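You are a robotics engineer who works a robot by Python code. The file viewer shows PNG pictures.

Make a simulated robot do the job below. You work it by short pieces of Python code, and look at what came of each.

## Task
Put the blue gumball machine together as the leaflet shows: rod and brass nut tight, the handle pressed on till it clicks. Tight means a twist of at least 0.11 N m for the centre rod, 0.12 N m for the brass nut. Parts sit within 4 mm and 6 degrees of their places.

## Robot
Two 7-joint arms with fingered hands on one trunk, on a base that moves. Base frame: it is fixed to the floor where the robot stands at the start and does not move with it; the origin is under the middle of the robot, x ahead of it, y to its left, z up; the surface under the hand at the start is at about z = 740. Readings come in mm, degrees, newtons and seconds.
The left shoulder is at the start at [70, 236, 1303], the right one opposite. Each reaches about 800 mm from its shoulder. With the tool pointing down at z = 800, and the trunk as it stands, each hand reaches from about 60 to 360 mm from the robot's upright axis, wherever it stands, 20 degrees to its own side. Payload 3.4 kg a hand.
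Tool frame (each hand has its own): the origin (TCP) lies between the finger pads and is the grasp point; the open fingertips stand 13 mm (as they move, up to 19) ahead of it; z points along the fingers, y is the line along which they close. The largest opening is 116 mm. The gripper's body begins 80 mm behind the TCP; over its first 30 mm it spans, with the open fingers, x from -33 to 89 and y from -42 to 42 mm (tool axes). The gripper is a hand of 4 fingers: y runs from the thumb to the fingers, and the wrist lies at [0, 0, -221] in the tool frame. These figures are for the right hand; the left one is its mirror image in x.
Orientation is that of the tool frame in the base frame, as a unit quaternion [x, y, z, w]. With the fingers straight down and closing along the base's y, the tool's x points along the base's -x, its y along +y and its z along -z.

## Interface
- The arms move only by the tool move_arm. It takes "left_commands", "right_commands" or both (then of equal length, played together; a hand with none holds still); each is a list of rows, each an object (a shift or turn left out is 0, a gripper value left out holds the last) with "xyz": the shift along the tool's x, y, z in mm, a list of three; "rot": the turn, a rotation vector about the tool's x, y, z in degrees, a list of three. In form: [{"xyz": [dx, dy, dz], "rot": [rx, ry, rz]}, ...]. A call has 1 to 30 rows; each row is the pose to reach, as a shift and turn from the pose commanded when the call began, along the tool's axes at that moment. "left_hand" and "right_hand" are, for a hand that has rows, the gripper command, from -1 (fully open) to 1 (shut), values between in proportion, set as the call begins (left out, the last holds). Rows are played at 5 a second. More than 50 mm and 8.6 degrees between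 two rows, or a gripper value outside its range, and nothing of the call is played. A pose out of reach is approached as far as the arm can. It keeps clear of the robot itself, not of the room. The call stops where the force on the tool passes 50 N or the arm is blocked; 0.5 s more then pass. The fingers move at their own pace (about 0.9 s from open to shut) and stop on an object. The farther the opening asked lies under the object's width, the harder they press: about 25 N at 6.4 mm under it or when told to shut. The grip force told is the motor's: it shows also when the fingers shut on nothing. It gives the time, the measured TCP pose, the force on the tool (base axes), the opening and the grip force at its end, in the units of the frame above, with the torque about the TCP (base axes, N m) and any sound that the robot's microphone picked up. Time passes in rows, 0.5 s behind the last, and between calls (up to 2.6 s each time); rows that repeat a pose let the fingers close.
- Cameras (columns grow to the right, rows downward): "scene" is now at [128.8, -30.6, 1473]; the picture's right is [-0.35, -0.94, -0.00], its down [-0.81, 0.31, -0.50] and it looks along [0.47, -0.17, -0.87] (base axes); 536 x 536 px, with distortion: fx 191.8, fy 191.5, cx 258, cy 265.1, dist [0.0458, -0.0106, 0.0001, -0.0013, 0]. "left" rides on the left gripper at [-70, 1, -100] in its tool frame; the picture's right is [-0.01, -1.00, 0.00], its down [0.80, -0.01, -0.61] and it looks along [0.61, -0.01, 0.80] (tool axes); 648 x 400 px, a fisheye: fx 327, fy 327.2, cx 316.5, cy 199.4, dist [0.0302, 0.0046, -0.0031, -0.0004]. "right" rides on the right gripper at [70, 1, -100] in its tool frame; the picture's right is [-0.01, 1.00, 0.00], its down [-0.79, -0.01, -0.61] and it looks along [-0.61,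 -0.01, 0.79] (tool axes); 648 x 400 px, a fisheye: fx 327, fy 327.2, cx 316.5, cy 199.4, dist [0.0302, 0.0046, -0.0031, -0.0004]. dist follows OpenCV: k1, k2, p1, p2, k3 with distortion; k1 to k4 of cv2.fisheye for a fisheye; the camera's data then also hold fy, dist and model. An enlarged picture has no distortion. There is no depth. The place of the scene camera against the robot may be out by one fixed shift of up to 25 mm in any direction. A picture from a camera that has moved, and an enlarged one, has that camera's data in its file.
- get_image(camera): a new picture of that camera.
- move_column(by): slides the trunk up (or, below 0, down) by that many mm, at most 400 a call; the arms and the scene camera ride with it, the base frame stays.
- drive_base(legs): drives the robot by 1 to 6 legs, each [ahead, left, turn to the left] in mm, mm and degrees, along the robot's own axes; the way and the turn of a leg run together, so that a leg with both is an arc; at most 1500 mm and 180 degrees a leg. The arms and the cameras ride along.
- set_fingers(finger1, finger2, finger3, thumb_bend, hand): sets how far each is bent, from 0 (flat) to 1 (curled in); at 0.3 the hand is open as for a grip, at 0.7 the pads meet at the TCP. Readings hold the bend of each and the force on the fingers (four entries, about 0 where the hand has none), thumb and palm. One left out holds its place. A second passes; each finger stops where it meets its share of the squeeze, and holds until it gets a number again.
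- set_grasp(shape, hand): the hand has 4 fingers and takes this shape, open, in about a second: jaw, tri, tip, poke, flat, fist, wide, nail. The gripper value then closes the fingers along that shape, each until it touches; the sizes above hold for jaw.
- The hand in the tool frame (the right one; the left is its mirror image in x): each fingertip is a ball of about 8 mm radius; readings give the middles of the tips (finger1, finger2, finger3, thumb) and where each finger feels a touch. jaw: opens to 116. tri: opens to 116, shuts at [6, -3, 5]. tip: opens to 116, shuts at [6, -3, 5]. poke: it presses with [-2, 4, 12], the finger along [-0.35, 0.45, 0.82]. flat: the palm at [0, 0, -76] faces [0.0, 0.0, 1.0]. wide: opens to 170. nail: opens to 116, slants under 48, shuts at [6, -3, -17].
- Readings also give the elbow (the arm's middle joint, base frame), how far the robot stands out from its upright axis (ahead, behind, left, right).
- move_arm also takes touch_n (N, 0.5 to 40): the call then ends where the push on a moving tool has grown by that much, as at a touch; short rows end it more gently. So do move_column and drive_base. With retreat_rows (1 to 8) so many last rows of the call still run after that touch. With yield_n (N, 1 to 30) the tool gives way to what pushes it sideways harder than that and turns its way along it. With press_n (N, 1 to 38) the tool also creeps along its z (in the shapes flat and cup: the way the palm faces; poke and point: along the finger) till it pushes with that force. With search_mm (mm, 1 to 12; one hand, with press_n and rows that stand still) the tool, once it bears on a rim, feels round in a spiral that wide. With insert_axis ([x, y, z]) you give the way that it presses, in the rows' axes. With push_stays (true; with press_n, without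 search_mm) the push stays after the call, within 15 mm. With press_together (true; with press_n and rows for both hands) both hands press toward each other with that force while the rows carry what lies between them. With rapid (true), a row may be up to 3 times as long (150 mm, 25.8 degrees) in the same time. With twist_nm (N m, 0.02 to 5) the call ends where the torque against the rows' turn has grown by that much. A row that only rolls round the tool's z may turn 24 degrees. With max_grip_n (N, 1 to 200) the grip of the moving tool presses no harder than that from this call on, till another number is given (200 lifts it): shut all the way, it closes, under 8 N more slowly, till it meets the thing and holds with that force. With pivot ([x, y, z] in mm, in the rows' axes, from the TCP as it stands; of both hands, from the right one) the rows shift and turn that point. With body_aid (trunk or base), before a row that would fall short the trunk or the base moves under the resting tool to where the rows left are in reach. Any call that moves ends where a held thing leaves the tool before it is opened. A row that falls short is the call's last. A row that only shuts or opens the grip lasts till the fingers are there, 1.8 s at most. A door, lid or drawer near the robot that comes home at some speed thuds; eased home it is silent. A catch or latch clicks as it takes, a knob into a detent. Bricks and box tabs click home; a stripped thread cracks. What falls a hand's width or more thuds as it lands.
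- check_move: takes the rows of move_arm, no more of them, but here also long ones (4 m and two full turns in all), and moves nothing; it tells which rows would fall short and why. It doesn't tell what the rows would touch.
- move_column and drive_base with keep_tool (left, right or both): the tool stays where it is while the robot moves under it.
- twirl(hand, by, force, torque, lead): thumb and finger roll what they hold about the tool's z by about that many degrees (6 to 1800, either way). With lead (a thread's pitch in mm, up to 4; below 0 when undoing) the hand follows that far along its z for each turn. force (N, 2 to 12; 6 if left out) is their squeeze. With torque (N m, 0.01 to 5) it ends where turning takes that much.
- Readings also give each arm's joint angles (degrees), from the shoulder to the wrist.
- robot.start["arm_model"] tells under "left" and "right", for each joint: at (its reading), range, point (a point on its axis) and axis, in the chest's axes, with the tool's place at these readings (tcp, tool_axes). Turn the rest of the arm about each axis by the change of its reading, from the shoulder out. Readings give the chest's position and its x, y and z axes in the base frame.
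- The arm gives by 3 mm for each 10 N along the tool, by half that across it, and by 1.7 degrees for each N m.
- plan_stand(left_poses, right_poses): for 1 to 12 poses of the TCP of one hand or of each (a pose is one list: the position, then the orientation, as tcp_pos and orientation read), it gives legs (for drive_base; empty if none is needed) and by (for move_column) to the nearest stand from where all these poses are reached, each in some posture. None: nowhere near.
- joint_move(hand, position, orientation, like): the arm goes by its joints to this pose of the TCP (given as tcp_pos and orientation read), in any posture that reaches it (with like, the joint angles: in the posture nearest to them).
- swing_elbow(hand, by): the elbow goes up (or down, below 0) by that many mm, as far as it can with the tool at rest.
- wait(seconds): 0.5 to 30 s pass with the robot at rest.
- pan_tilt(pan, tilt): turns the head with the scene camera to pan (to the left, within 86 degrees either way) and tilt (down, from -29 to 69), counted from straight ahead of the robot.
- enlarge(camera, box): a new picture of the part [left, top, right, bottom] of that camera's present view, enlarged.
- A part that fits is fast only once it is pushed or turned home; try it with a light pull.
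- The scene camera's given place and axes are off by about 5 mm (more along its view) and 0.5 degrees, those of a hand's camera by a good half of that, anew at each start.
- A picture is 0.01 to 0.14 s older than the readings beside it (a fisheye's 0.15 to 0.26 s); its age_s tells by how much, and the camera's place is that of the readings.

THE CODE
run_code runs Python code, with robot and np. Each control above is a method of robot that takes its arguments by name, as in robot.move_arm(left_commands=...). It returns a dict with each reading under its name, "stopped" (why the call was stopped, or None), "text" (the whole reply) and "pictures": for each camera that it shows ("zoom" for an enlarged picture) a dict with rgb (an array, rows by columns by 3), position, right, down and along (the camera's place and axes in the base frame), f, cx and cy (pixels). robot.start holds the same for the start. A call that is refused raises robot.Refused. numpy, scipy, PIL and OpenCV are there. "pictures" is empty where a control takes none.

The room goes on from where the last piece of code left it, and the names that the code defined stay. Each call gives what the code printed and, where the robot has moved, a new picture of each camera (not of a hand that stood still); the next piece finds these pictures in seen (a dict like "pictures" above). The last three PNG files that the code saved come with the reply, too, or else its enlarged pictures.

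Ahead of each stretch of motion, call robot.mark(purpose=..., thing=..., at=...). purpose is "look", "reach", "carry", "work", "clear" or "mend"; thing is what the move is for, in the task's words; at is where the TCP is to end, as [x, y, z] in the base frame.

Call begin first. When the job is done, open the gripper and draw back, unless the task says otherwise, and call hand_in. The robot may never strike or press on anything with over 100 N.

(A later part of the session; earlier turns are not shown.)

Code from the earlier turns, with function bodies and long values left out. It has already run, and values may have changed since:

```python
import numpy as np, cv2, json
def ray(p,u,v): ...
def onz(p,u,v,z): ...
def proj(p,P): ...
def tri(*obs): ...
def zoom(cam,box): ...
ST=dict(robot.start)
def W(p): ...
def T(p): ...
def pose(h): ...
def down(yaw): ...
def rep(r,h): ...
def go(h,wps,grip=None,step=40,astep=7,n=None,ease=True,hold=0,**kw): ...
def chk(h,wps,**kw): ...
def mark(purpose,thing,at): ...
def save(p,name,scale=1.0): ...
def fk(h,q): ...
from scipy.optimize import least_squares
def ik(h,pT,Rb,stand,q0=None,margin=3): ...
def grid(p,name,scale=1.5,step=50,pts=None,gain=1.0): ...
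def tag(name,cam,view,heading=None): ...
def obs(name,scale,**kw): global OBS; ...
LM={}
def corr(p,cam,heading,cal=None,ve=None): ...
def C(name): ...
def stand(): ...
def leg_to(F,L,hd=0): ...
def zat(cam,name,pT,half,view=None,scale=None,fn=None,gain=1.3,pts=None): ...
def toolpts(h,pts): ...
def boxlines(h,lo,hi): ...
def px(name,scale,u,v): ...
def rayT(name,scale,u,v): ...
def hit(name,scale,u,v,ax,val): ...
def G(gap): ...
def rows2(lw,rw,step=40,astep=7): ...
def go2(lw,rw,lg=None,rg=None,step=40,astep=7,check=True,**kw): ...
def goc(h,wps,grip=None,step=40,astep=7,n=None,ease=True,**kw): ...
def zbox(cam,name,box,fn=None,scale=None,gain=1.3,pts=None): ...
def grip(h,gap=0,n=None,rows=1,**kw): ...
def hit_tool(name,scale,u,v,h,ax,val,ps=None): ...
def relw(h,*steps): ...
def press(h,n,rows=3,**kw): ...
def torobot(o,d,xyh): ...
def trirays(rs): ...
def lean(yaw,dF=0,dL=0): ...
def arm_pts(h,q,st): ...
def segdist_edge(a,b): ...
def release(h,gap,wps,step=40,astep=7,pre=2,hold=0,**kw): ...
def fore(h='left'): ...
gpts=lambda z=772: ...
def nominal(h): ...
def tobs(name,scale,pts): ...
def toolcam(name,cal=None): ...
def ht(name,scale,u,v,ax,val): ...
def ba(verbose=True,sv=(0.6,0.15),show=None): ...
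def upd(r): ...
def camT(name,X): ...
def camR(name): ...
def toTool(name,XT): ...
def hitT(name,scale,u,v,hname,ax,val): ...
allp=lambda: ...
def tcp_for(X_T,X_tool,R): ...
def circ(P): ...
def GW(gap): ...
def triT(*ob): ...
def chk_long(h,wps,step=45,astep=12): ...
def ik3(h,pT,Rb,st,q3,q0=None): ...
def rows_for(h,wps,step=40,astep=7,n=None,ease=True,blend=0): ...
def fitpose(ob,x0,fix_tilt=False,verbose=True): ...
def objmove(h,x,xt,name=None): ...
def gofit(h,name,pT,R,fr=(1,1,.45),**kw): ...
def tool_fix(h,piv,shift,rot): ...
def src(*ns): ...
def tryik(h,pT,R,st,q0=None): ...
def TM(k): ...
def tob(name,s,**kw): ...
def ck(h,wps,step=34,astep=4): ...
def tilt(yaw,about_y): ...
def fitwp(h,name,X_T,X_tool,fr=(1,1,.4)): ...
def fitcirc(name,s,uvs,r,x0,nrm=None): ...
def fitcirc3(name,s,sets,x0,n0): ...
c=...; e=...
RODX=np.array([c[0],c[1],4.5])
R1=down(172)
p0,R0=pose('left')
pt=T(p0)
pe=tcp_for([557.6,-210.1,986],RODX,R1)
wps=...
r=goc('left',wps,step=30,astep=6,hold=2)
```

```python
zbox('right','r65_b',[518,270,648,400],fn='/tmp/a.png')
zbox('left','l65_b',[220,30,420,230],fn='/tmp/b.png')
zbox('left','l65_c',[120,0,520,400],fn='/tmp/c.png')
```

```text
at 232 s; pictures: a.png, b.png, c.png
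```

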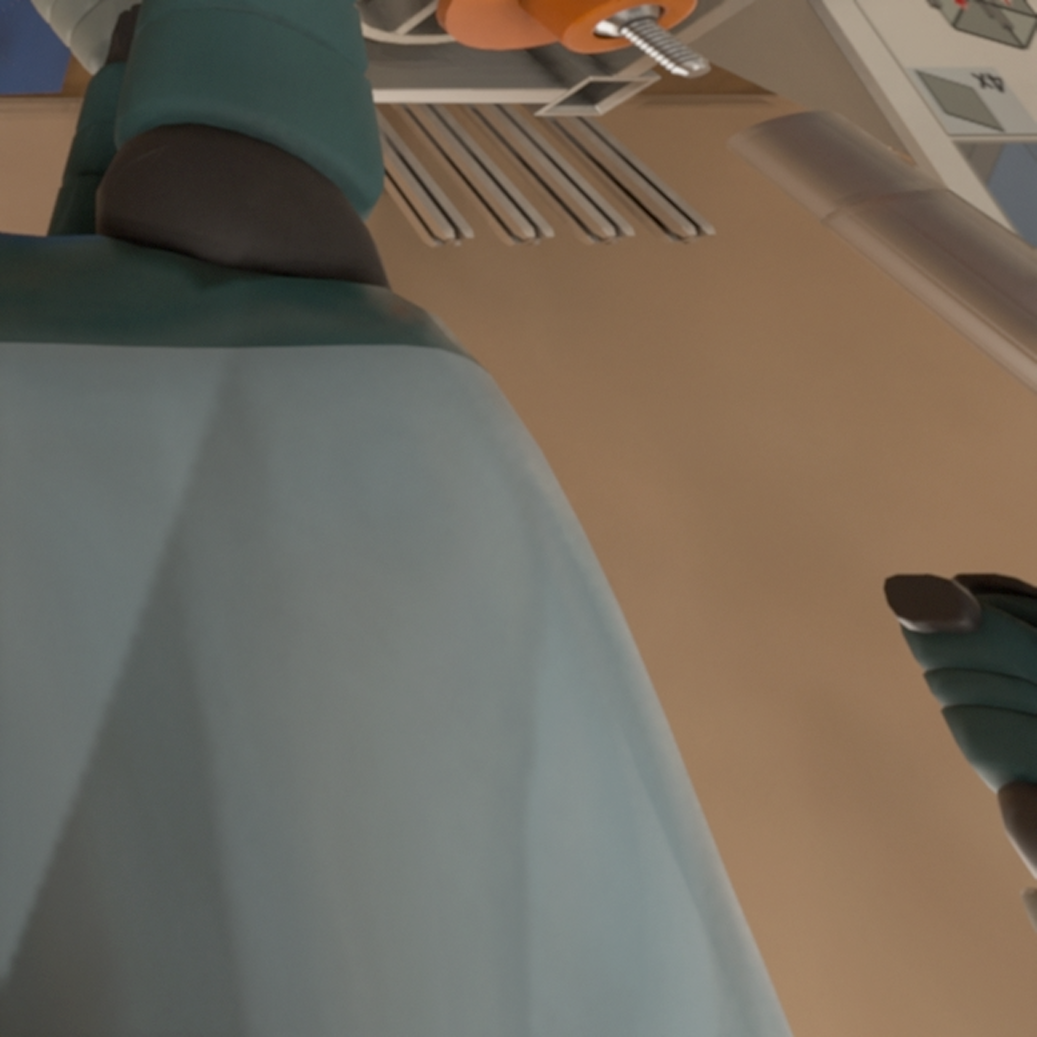

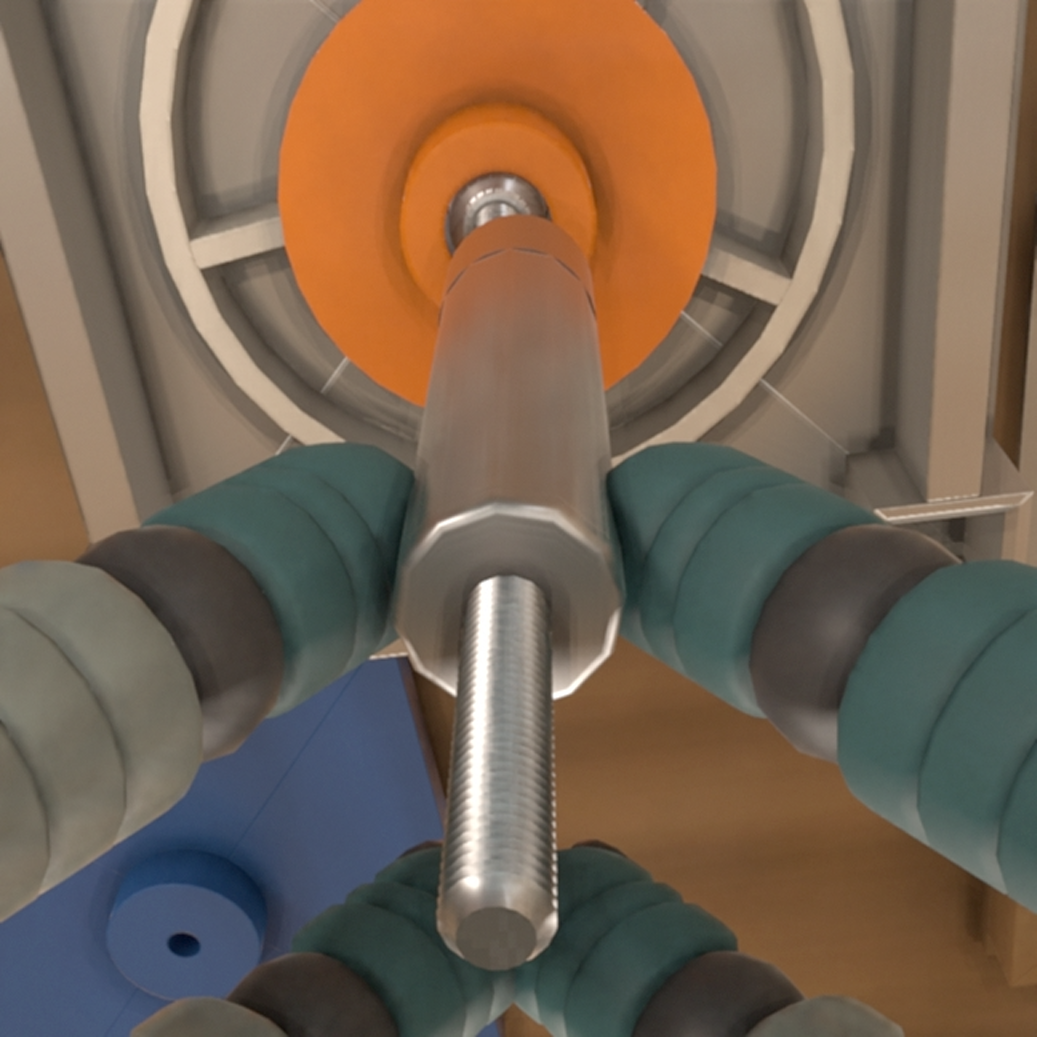

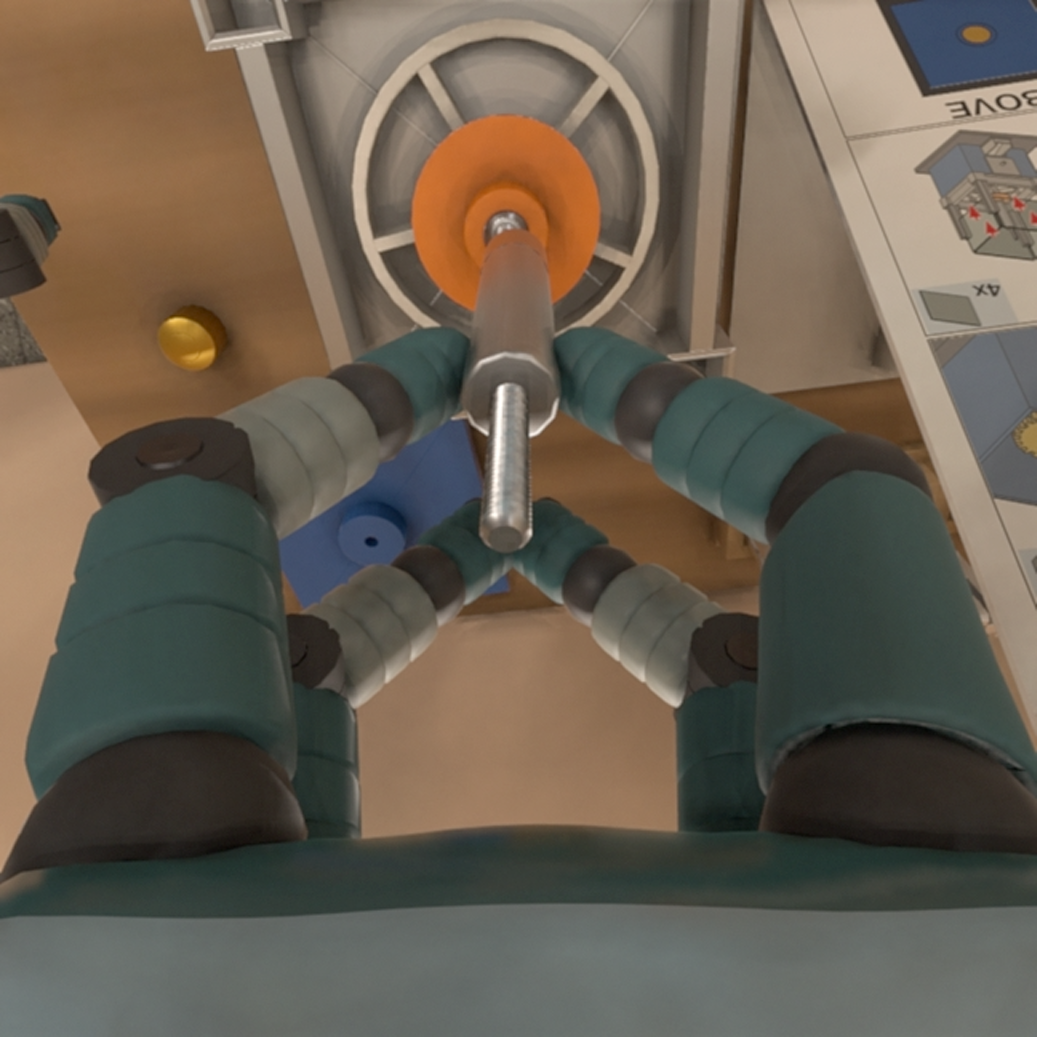

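```python
obs('r65_rod',1.6,tip=(943,646),SFL_nr=(671,660),SFL_nl=(849,661),SFL_fl=(699,756),SFL_fr=(530,757),cap_top=(768,522))
obs('r65_b',1.6,tip=(697,70),SFL_nr=(587,77),SFL_nl=(660,76),SFL_fl=(597,116),SFL_fr=(535,116))
obs('r62_box',1.6,cap_top=(854,878))
obs('s62_box',2,cap_top=(529,507))
obs('l65_c',1.6,SNR_fr=(206,50),SNR_fl=(291,39),SFL_nl=(734,348),SFL_nr=(666,356),lid_hole=(371,541),nut_top=(188,343))
obs('l65_b',1.6,lid_hole=(184,944),SFL_nl=(1034,492),SFL_nr=(874,510),cap_top=(498,225))
obs('l65_rod',1.6,cap_top=(498,400),SFL_nl=(1013,655),SFL_nr=(860,674))
obs('s65_rod',2,SFR_nr=(972,123),SFL_nr=(95,405),SNR_fl=(1048,860),cap_top=(545,578))
ba(sv=(1.1,0.15),verbose=False);print(LM['tip'],LM['cap_top'])
def fitcyl(sil,rims,pts,x0,r):
    """sil: outline pixels; rims: (pic,scale,uv,height,radius); pts: (pic,scale,uv,height) on the axis. x: bottom centre, tilt dF/dz, dL/dz"""
    S=[rayT(n,s,*uv) for n,s,uv in sil];Rm=[(rayT(n,s,*uv),h,rr) for n,s,uv,h,rr in rims];P=[(rayT(n,s,*uv),h) for n,s,uv,h in pts]
    def f(x):
        a=np.array([x[3],x[4],1]);a/=np.linalg.norm(a);res=[]
        for o,d in S:
            m=np.cross(d,a);res.append(abs((o-x[:3])@m)/np.linalg.norm(m)-r)
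        for (o,d),h,rr in Rm:
            c=x[:3]+a*h;res.append(0.5*(np.linalg.norm(o+d*((c-o)@a)/(d@a)-c)-rr))
        for (o,d),h in P:
            c=x[:3]+a*h;res+=list(np.cross(c-o,d/np.linalg.norm(d)))
        return res
    s_=least_squares(f,np.r_[x0,0,0]);print('bottom',s_.x[:3].round(2),'tilt deg',np.degrees(s_.x[3:]).round(2),'res',np.abs(s_.fun).round(1));return s_.x
sil=[('l65_b',1.6,uv) for uv in[(445,280),(430,385),(412,490),(590,275),(603,380),(613,480)]]+[('r65_b',1.6,uv) for uv in[(740,158),(828,225),(1030,388),(860,128),(945,188),(1030,245)]]+[('s65_rod',2,uv) for uv in[(525,360),(545,450),(556,500)]]
rims=[('l65_b',1.6,(520,215),0,7.9)]+[('r65_b',1.6,uv,0,7.9) for uv in[(770,119),(820,111)]]+[('s65_rod',2,uv,0,7.9) for uv in[(440,543),(470,565),(505,567),(545,548)]]
pts=[('l65_b',1.6,(497,936),108.5),('s65_rod',2,(390,137),108.5)]
xr=fitcyl(sil,rims,pts,[558,-208,925],7.9)
print('tcp',camT('l65_b',[0,0,0]),T(pose('left')[0]),'cmd',T(pe))
print('rod bottom in tool',toTool('l65_b',xr[:3]),'top',toTool('l65_b',xr[:3]+108*np.r_[xr[3:],1]))
```

```text
[ 557.6  -209.84  911.2 ] [ 557.81 -209.91  898.13]
bottom [ 558.54 -207.49  923.87] tilt deg [ 0.43 -1.76] res [0.5 0.2 0.3 0.4 0.1 0.  0.3 0.5 0.8 0.2 0.2 0.  0.2 0.5 0.7 0.1 0.3 0.  0.  0.3 0.5 0.2 0.2 0.2 0.1 0.1 0.2 0.1]
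tcp [ 578.95 -211.55  990.36] [ 580.06 -212.62  990.3 ] cmd [ 577.97 -211.84  990.5 ]
rod bottom in tool [-20.77  -1.12  66.5 ] top [-19.51   1.93 -41.51]
at 232 s; pictures: none, as the robot has not moved
```

```python
mark('work','centre rod',W([578,-213,970]))
r=go('left',relw('left',([-0.5,-2.3,-6],0),([-0.5,-2.3,-24],0)),step=3,touch_n=2.5,ease=False)
zbox('right','r66_b',[568,250,648,330],fn='/tmp/a.png')
zbox('left','l66_b',[220,30,420,230],fn='/tmp/b.png')
zat('scene','s66_rod',(557,-210,920),22,fn='/tmp/c.png')
```

```text
[left] t=234.9 stop=stopped in row 9 (left hand): the force on the tool changed by as much as was asked; the commanded pose now lies on the row's line, as far along as the tool got T=[ 577.26 -213.71  969.  ] yaw=172.0 zax=[-0.002, 0.004, -1.0] F=[ 2.18  0.74 -0.7 ] tq=[-0.03 -0.03  0.01] gap=8.5 gf=14.0 ff=[13.2, 0.0, 0.0, 0.0, 13.9, 0.1] q=[48.2, 10.5, -69.1, 105.0, -128.8, 108.7, 162.0]
    left joints allow a turn about the tool's z of: [340.0, -10.0] | stops so far: 2 | stopped in row 9 (left hand): the force on the tool changed by as much as was asked; the commanded pose now lies on the row's line, as far along as the tool got
at 235 s; pictures: scene, left, a.png, b.png, c.png
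```

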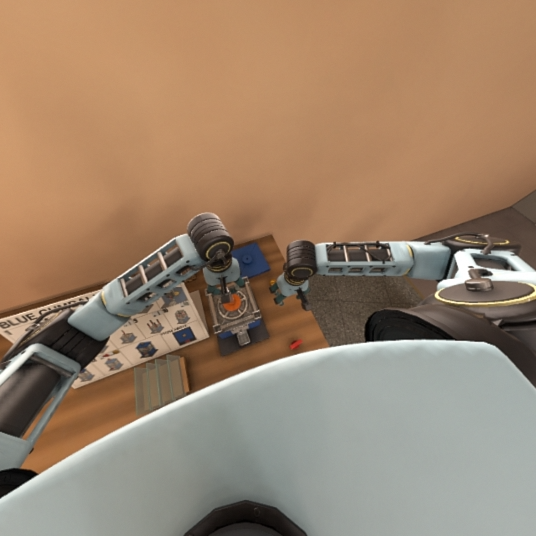

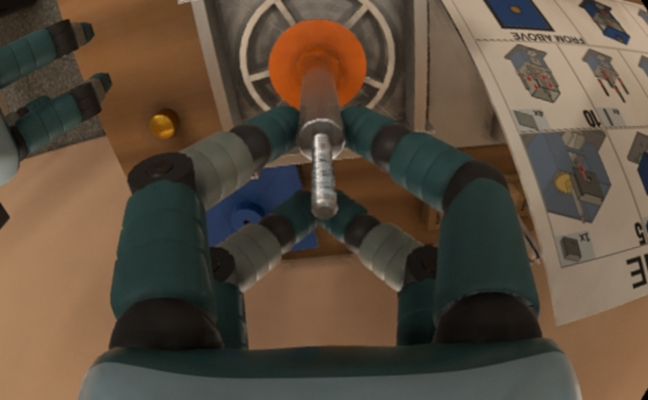

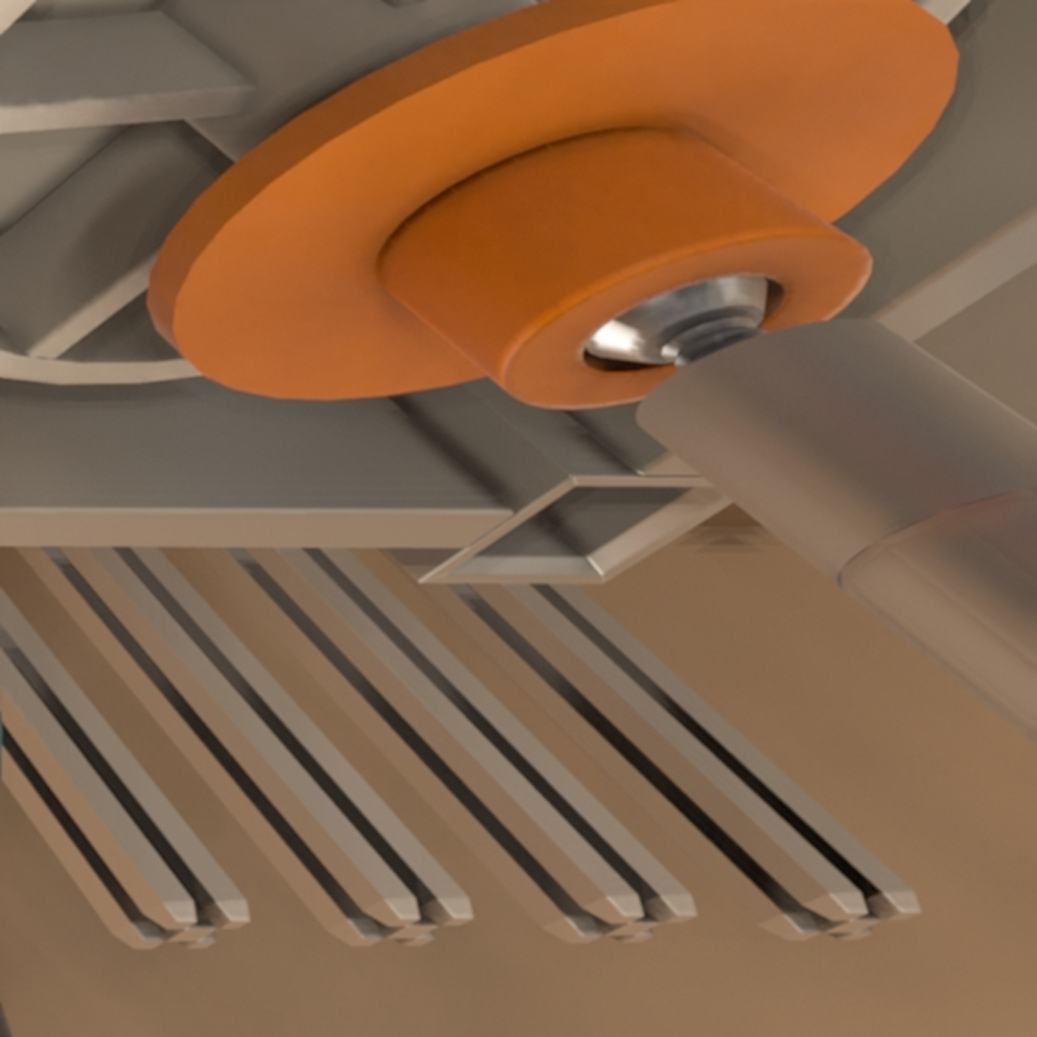

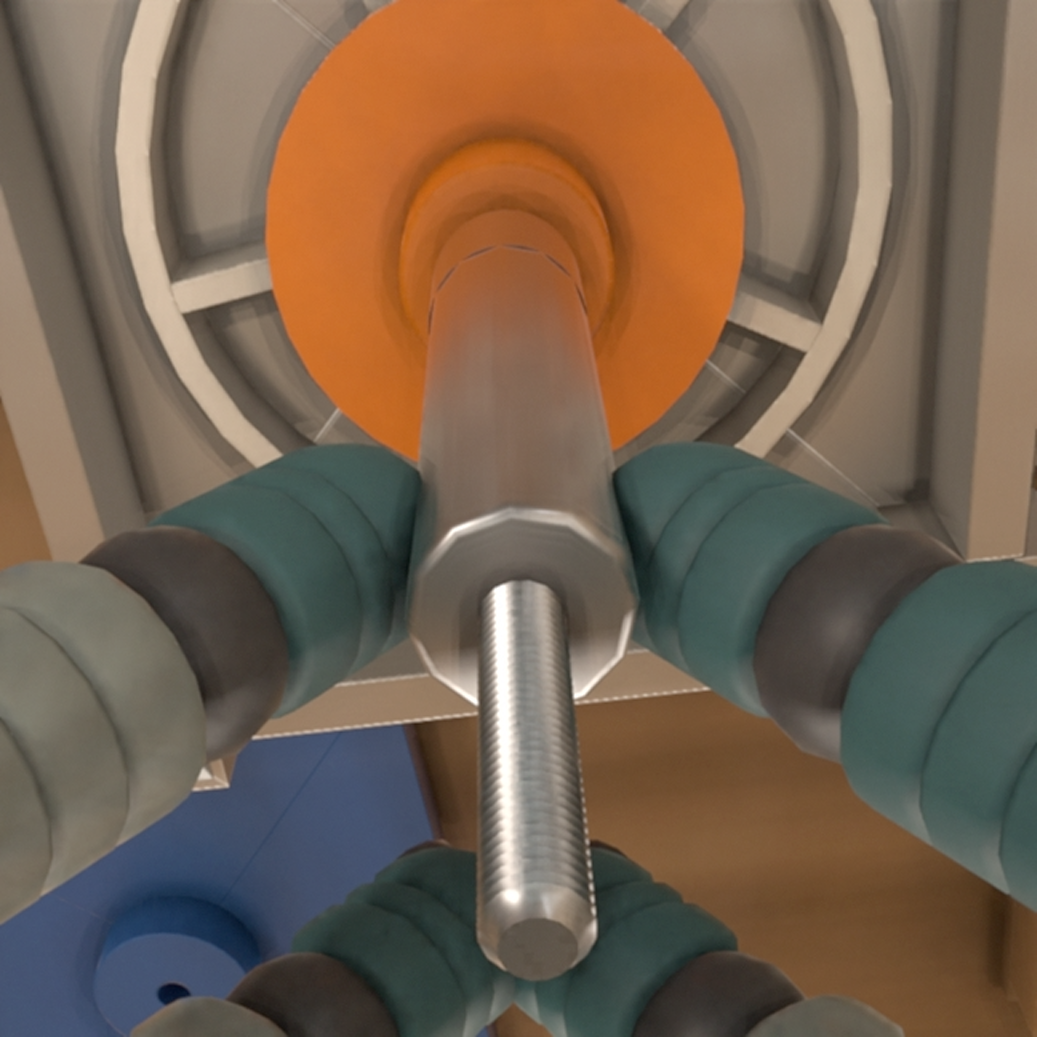

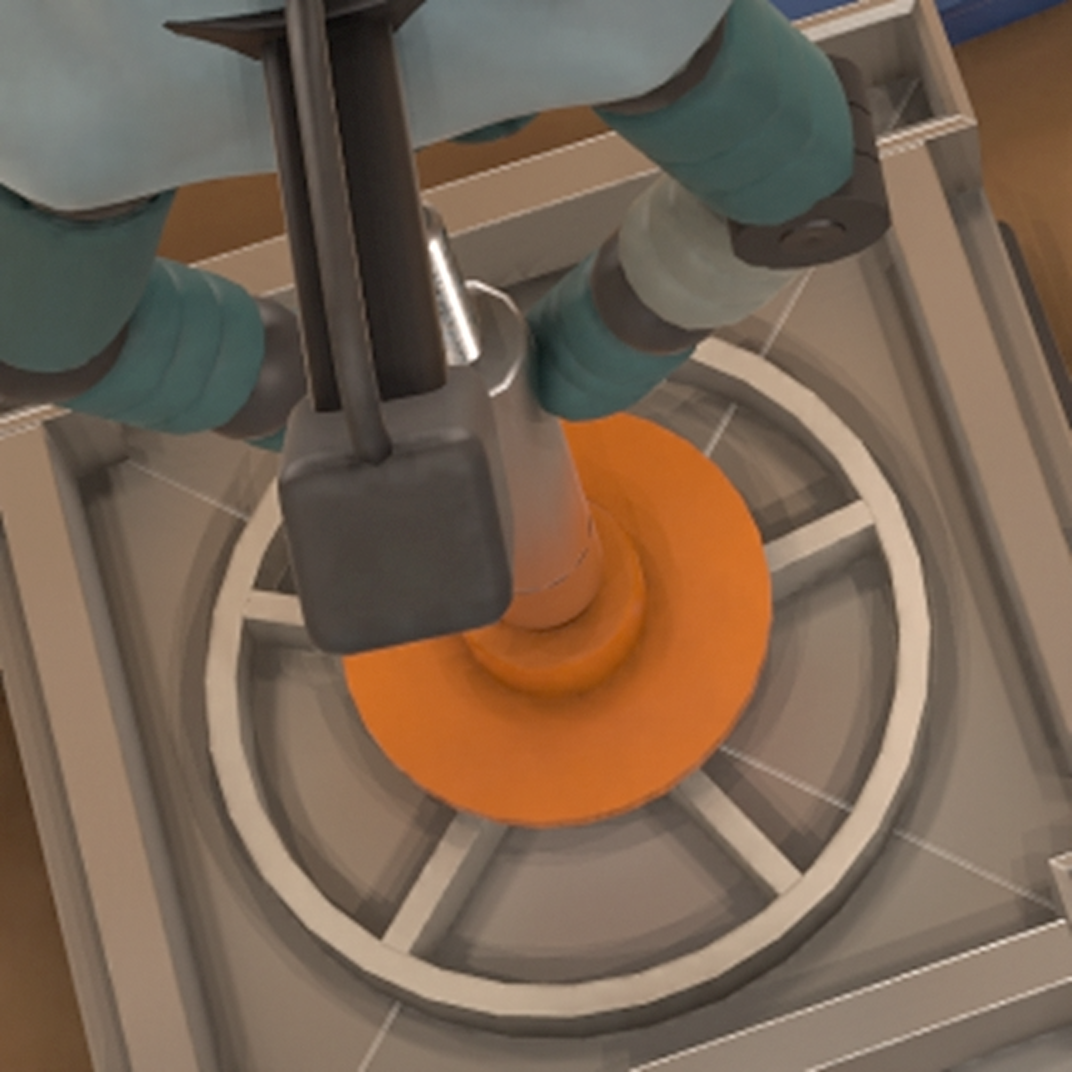

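```python
c,e=fitcirc('l66_b',1.6,[(408,615),(425,557),(455,524),(515,507),(575,517),(620,557),(638,605),(622,660),(585,697),(435,675)],8.0,[-19,0,-6],[0,0,-1]);print(c,e)
print('tip',ht('l66_b',1.6,538,949,2,c[2]-35.2))
PV=[float(c[0]),float(c[1]),0.0]
def turnrows(total,step=22,dz=0,shift=(0,0)):
    n=int(np.ceil(abs(total)/step));return [{'xyz':[shift[0],shift[1],dz*(i+1)/n],'rot':[0,0,total*(i+1)/n]} for i in range(n)]
for kw in({'pivot':PV},):
    try: print(robot.check_move(left_commands=turnrows(325,dz=0.9),**kw)['text'][:300])
    except Exception as ex: print('ERR',ex)
```

```text
[-19.65   0.16  -6.97] 0.16
tip [-18.46   0.01 -42.17]
every row is in reach
left fingertips at the last pose, as now bent (base frame): [[446.0, -412.0, 965.0], [483.0, -400.0, 966.0], [482.0, -390.0, 966.0], [443.0, -386.0, 965.0]]
at 235 s; pictures: scene
```

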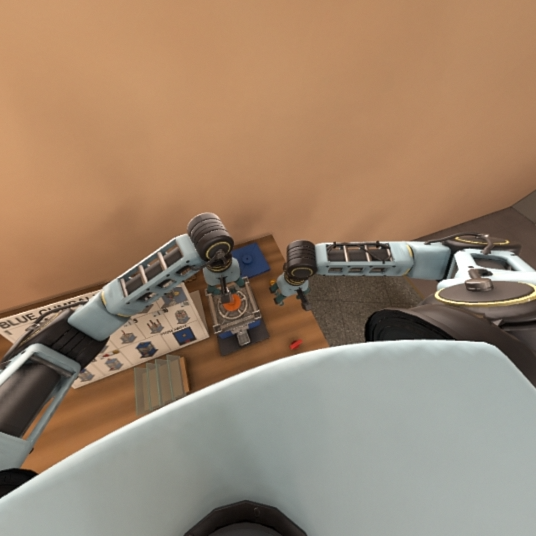

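```python
PV=[-19.8,0.0,0.0]
def rodtq(r,h,pv):
    p,R=pose(h);rv=R.apply(pv)/1000.;F=np.array(r[h+'_ft_force']);t=np.array(r[h+'_torque'])-np.cross(rv,F)
    print('   torque about the part axis',round(float(t[2]),3),'pivot at',T(p+R.apply(pv)).round(1))
r=upd(robot.move_arm(left_commands=turnrows(320,20,dz=1.3,shift=(0.4,0)),pivot=PV,twist_nm=0.25));rep(r,'left');rodtq(r,'left',PV)
zbox('right','r67_b',[568,250,648,330],fn='/tmp/a.png')
zbox('left','l67_b',[220,30,420,230],fn='/tmp/b.png')
```

```text
Traceback (most recent call last):
  File "code160", line 5, in <module>
    r=upd(robot.move_arm(left_commands=turnrows(320,20,dz=1.3,shift=(0.4,0)),pivot=PV,twist_nm=0.25));rep(r,'left');rodtq(r,'left',PV)
          ~~~~~~~~~~~~~~^^^^^^^^^^^^^^^^^^^^^^^^^^^^^^^^^^^^^^^^^^^^^^^^^^^^^^^^^^^^^^^^^^^^^^^^^^^^
Refused: row 1 steps farther than a row can; nothing moved
at 235 s; pictures: scene
```

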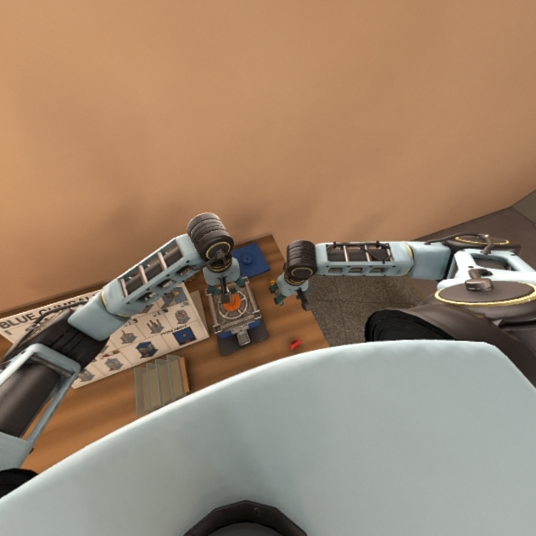

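```python
r=upd(robot.move_arm(left_commands=turnrows(320,14,dz=1.3,shift=(0.4,0)),pivot=PV,twist_nm=0.25,rapid=True));rep(r,'left');rodtq(r,'left',PV)
zbox('right','r67_b',[568,250,648,330],fn='/tmp/a.png')
zbox('left','l67_b',[220,30,420,230],fn='/tmp/b.png')
```

```text
[left] t=240.1 stop=None T=[ 575.79 -197.54  968.8 ] yaw=-147.9 zax=[-0.006, -0.001, -1.0] F=[-1.62  1.41  0.5 ] tq=[ 0.02  0.02 -0.06] gap=8.4 gf=13.6 ff=[12.2, 0.0, 0.1, 0.1, 14.1, 0.0] q=[83.3, 16.6, -101.1, 107.6, -100.0, 79.7, -145.4]
    left joints allow a turn about the tool's z of: [20.0, -330.0] | stops so far: 2
   torque about the part axis -0.019 pivot at [ 559.  -208.1  968.9]
at 240 s; pictures: scene, left, a.png, b.png
```

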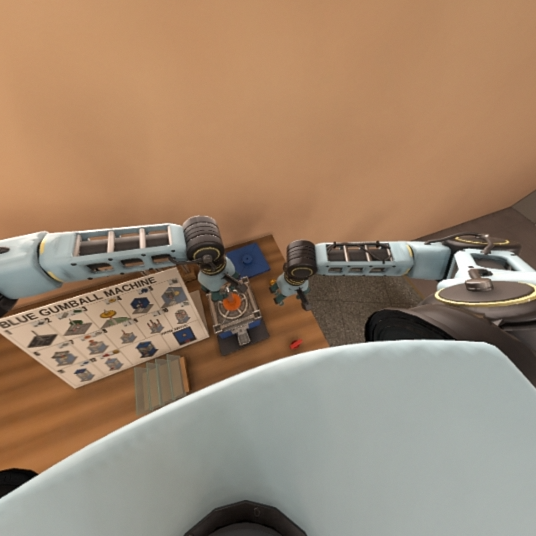

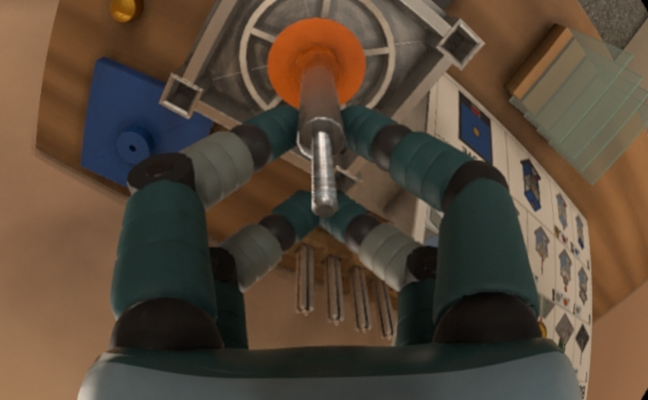

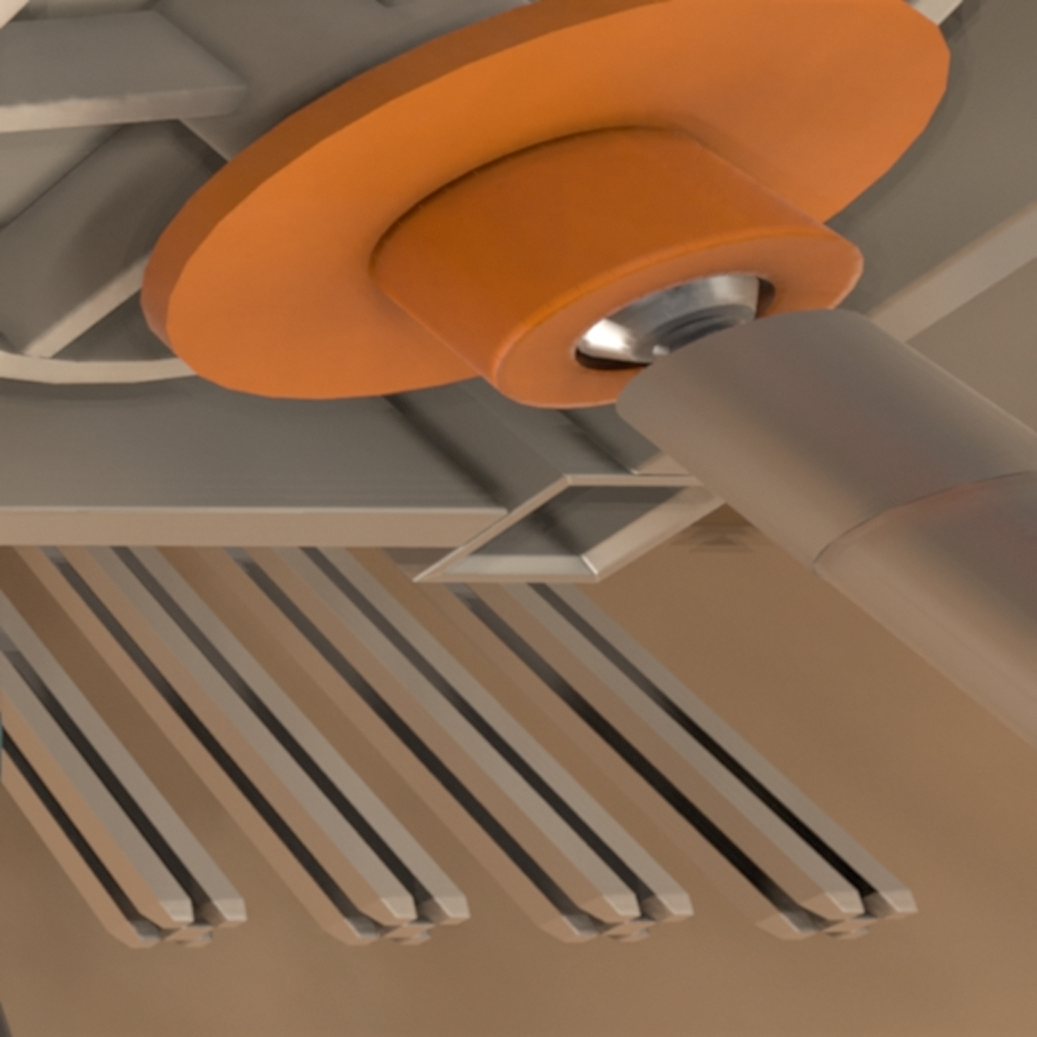

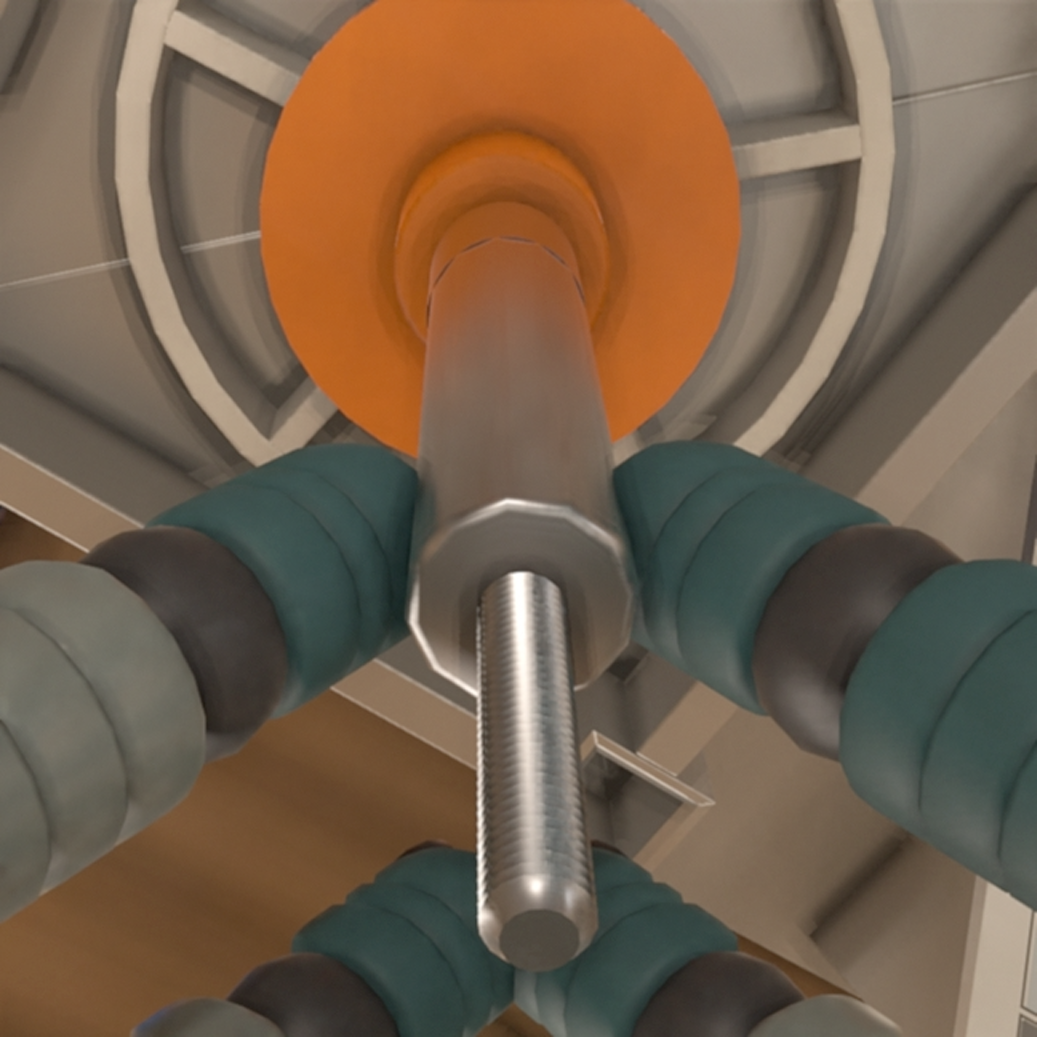

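```python
def back(h,pv,ang,opn):
    rows=[{'xyz':[0,0,0]}]*2+turnrows(-ang,24)
    r=upd(robot.move_arm(**{h+'_commands':rows,h+'_hand':opn},pivot=pv,rapid=True));rep(r,h);return r
def stroke(h,pv,ang,dz,tw,step=16,pre=3,n=None):
    kw={'max_grip_n':n} if n else {}
    r=upd(robot.move_arm(**{h+'_commands':[{'xyz':[0,0,0]}]*1,h+'_hand':1.0},**kw));rep(r,h)
    r=upd(robot.move_arm(**{h+'_commands':turnrows(ang,step,dz=dz)},pivot=pv,twist_nm=tw,rapid=True));rep(r,h);rodtq(r,h,pv);return r
for i in range(2):
    back('left',PV,320,G(28))
    r=stroke('left',PV,320,0.9,0.2)
    zbox('right','r68_%d'%i,[568,250,648,330],fn='/tmp/a%d.png'%i)
    if r['stopped']: break
zbox('left','l68_b',[220,30,420,230],fn='/tmp/b.png')
```

```text
[left] t=244.6 stop=None T=[ 578.   -212.56  968.1 ] yaw=172.1 zax=[-0.004, 0.002, -1.0] F=[-0.06 -0.13 -0.1 ] tq=[0.02 0.02 0.02] gap=28.6 gf=0.1 ff=[0.0, 0.0, 0.0, 0.0, 0.0, 0.1] q=[51.9, 12.0, -72.6, 104.6, -125.0, 105.1, 164.1]
    left joints allow a turn about the tool's z of: [340.0, -10.0] | stops so far: 2
[left] t=246.1 stop=None T=[ 578.26 -212.14  968.2 ] yaw=171.9 zax=[-0.002, 0.002, -1.0] F=[ 0.48  1.8  -0.9 ] tq=[ 0.01  0.   -0.04] gap=5.0 gf=14.4 ff=[13.1, 0.0, 0.1, 0.0, 15.3, 0.0] q=[51.9, 12.0, -72.7, 104.7, -125.0, 105.1, 164.0]
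    left joints allow a turn about the tool's z of: [340.0, -10.0] | stops so far: 2
[left] t=250.8 stop=None T=[ 575.43 -198.54  967.8 ] yaw=-147.9 zax=[-0.001, 0.006, -1.0] F=[ 1.58  2.01 -0.1 ] tq=[0.02 0.01 0.02] gap=5.7 gf=14.1 ff=[14.2, 0.0, 0.0, 0.0, 15.6, 0.0] q=[83.6, 16.3, -101.6, 107.6, -100.1, 79.5, -145.1]
    left joints allow a turn about the tool's z of: [20.0, -330.0] | stops so far: 2
   torque about the part axis 0.037 pivot at [ 558.6 -209.1  967.7]
[left] t=255.5 stop=None T=[ 576.85 -213.76  968.2 ] yaw=172.1 zax=[-0.005, 0.005, -1.0] F=[-0.26 -0.42 -0.2 ] tq=[0.02 0.04 0.  ] gap=28.4 gf=0.1 ff=[0.0, 0.0, 0.0, 0.0, 0.0, 0.1] q=[52.6, 11.9, -73.2, 104.7, -124.4, 105.2, 164.7]
    left joints allow a turn about the tool's z of: [340.0, -10.0] | stops so far: 2
[left] t=257.0 stop=None T=[ 577.   -214.13  968.5 ] yaw=172.0 zax=[-0.005, 0.009, -1.0] F=[0.84 0.33 0.  ] tq=[-0.01  0.02 -0.01] gap=9.3 gf=14.0 ff=[1.6, 0.1, 0.0, 0.1, 2.3, 0.0] q=[52.7, 11.7, -73.3, 104.6, -124.4, 105.3, 164.7]
    left joints allow a turn about the tool's z of: [340.0, -10.0] | stops so far: 2
[left] t=261.8 stop=None T=[ 574.25 -201.03  967.1 ] yaw=-147.9 zax=[-0.004, 0.004, -1.0] F=[-0.26 -0.42 -0.3 ] tq=[-0.02  0.    0.02] gap=10.1 gf=13.9 ff=[13.2, 0.0, 0.0, 0.0, 12.3, 0.1] q=[83.4, 16.3, -101.7, 107.5, -100.1, 79.2, -145.1]
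    left joints allow a turn about the tool's z of: [20.0, -330.0] | stops so far: 2
   torque about the part axis 0.016 pivot at [ 557.5 -211.6  967.1]
at 262 s; pictures: scene, a0.png, a1.png, b.png
```

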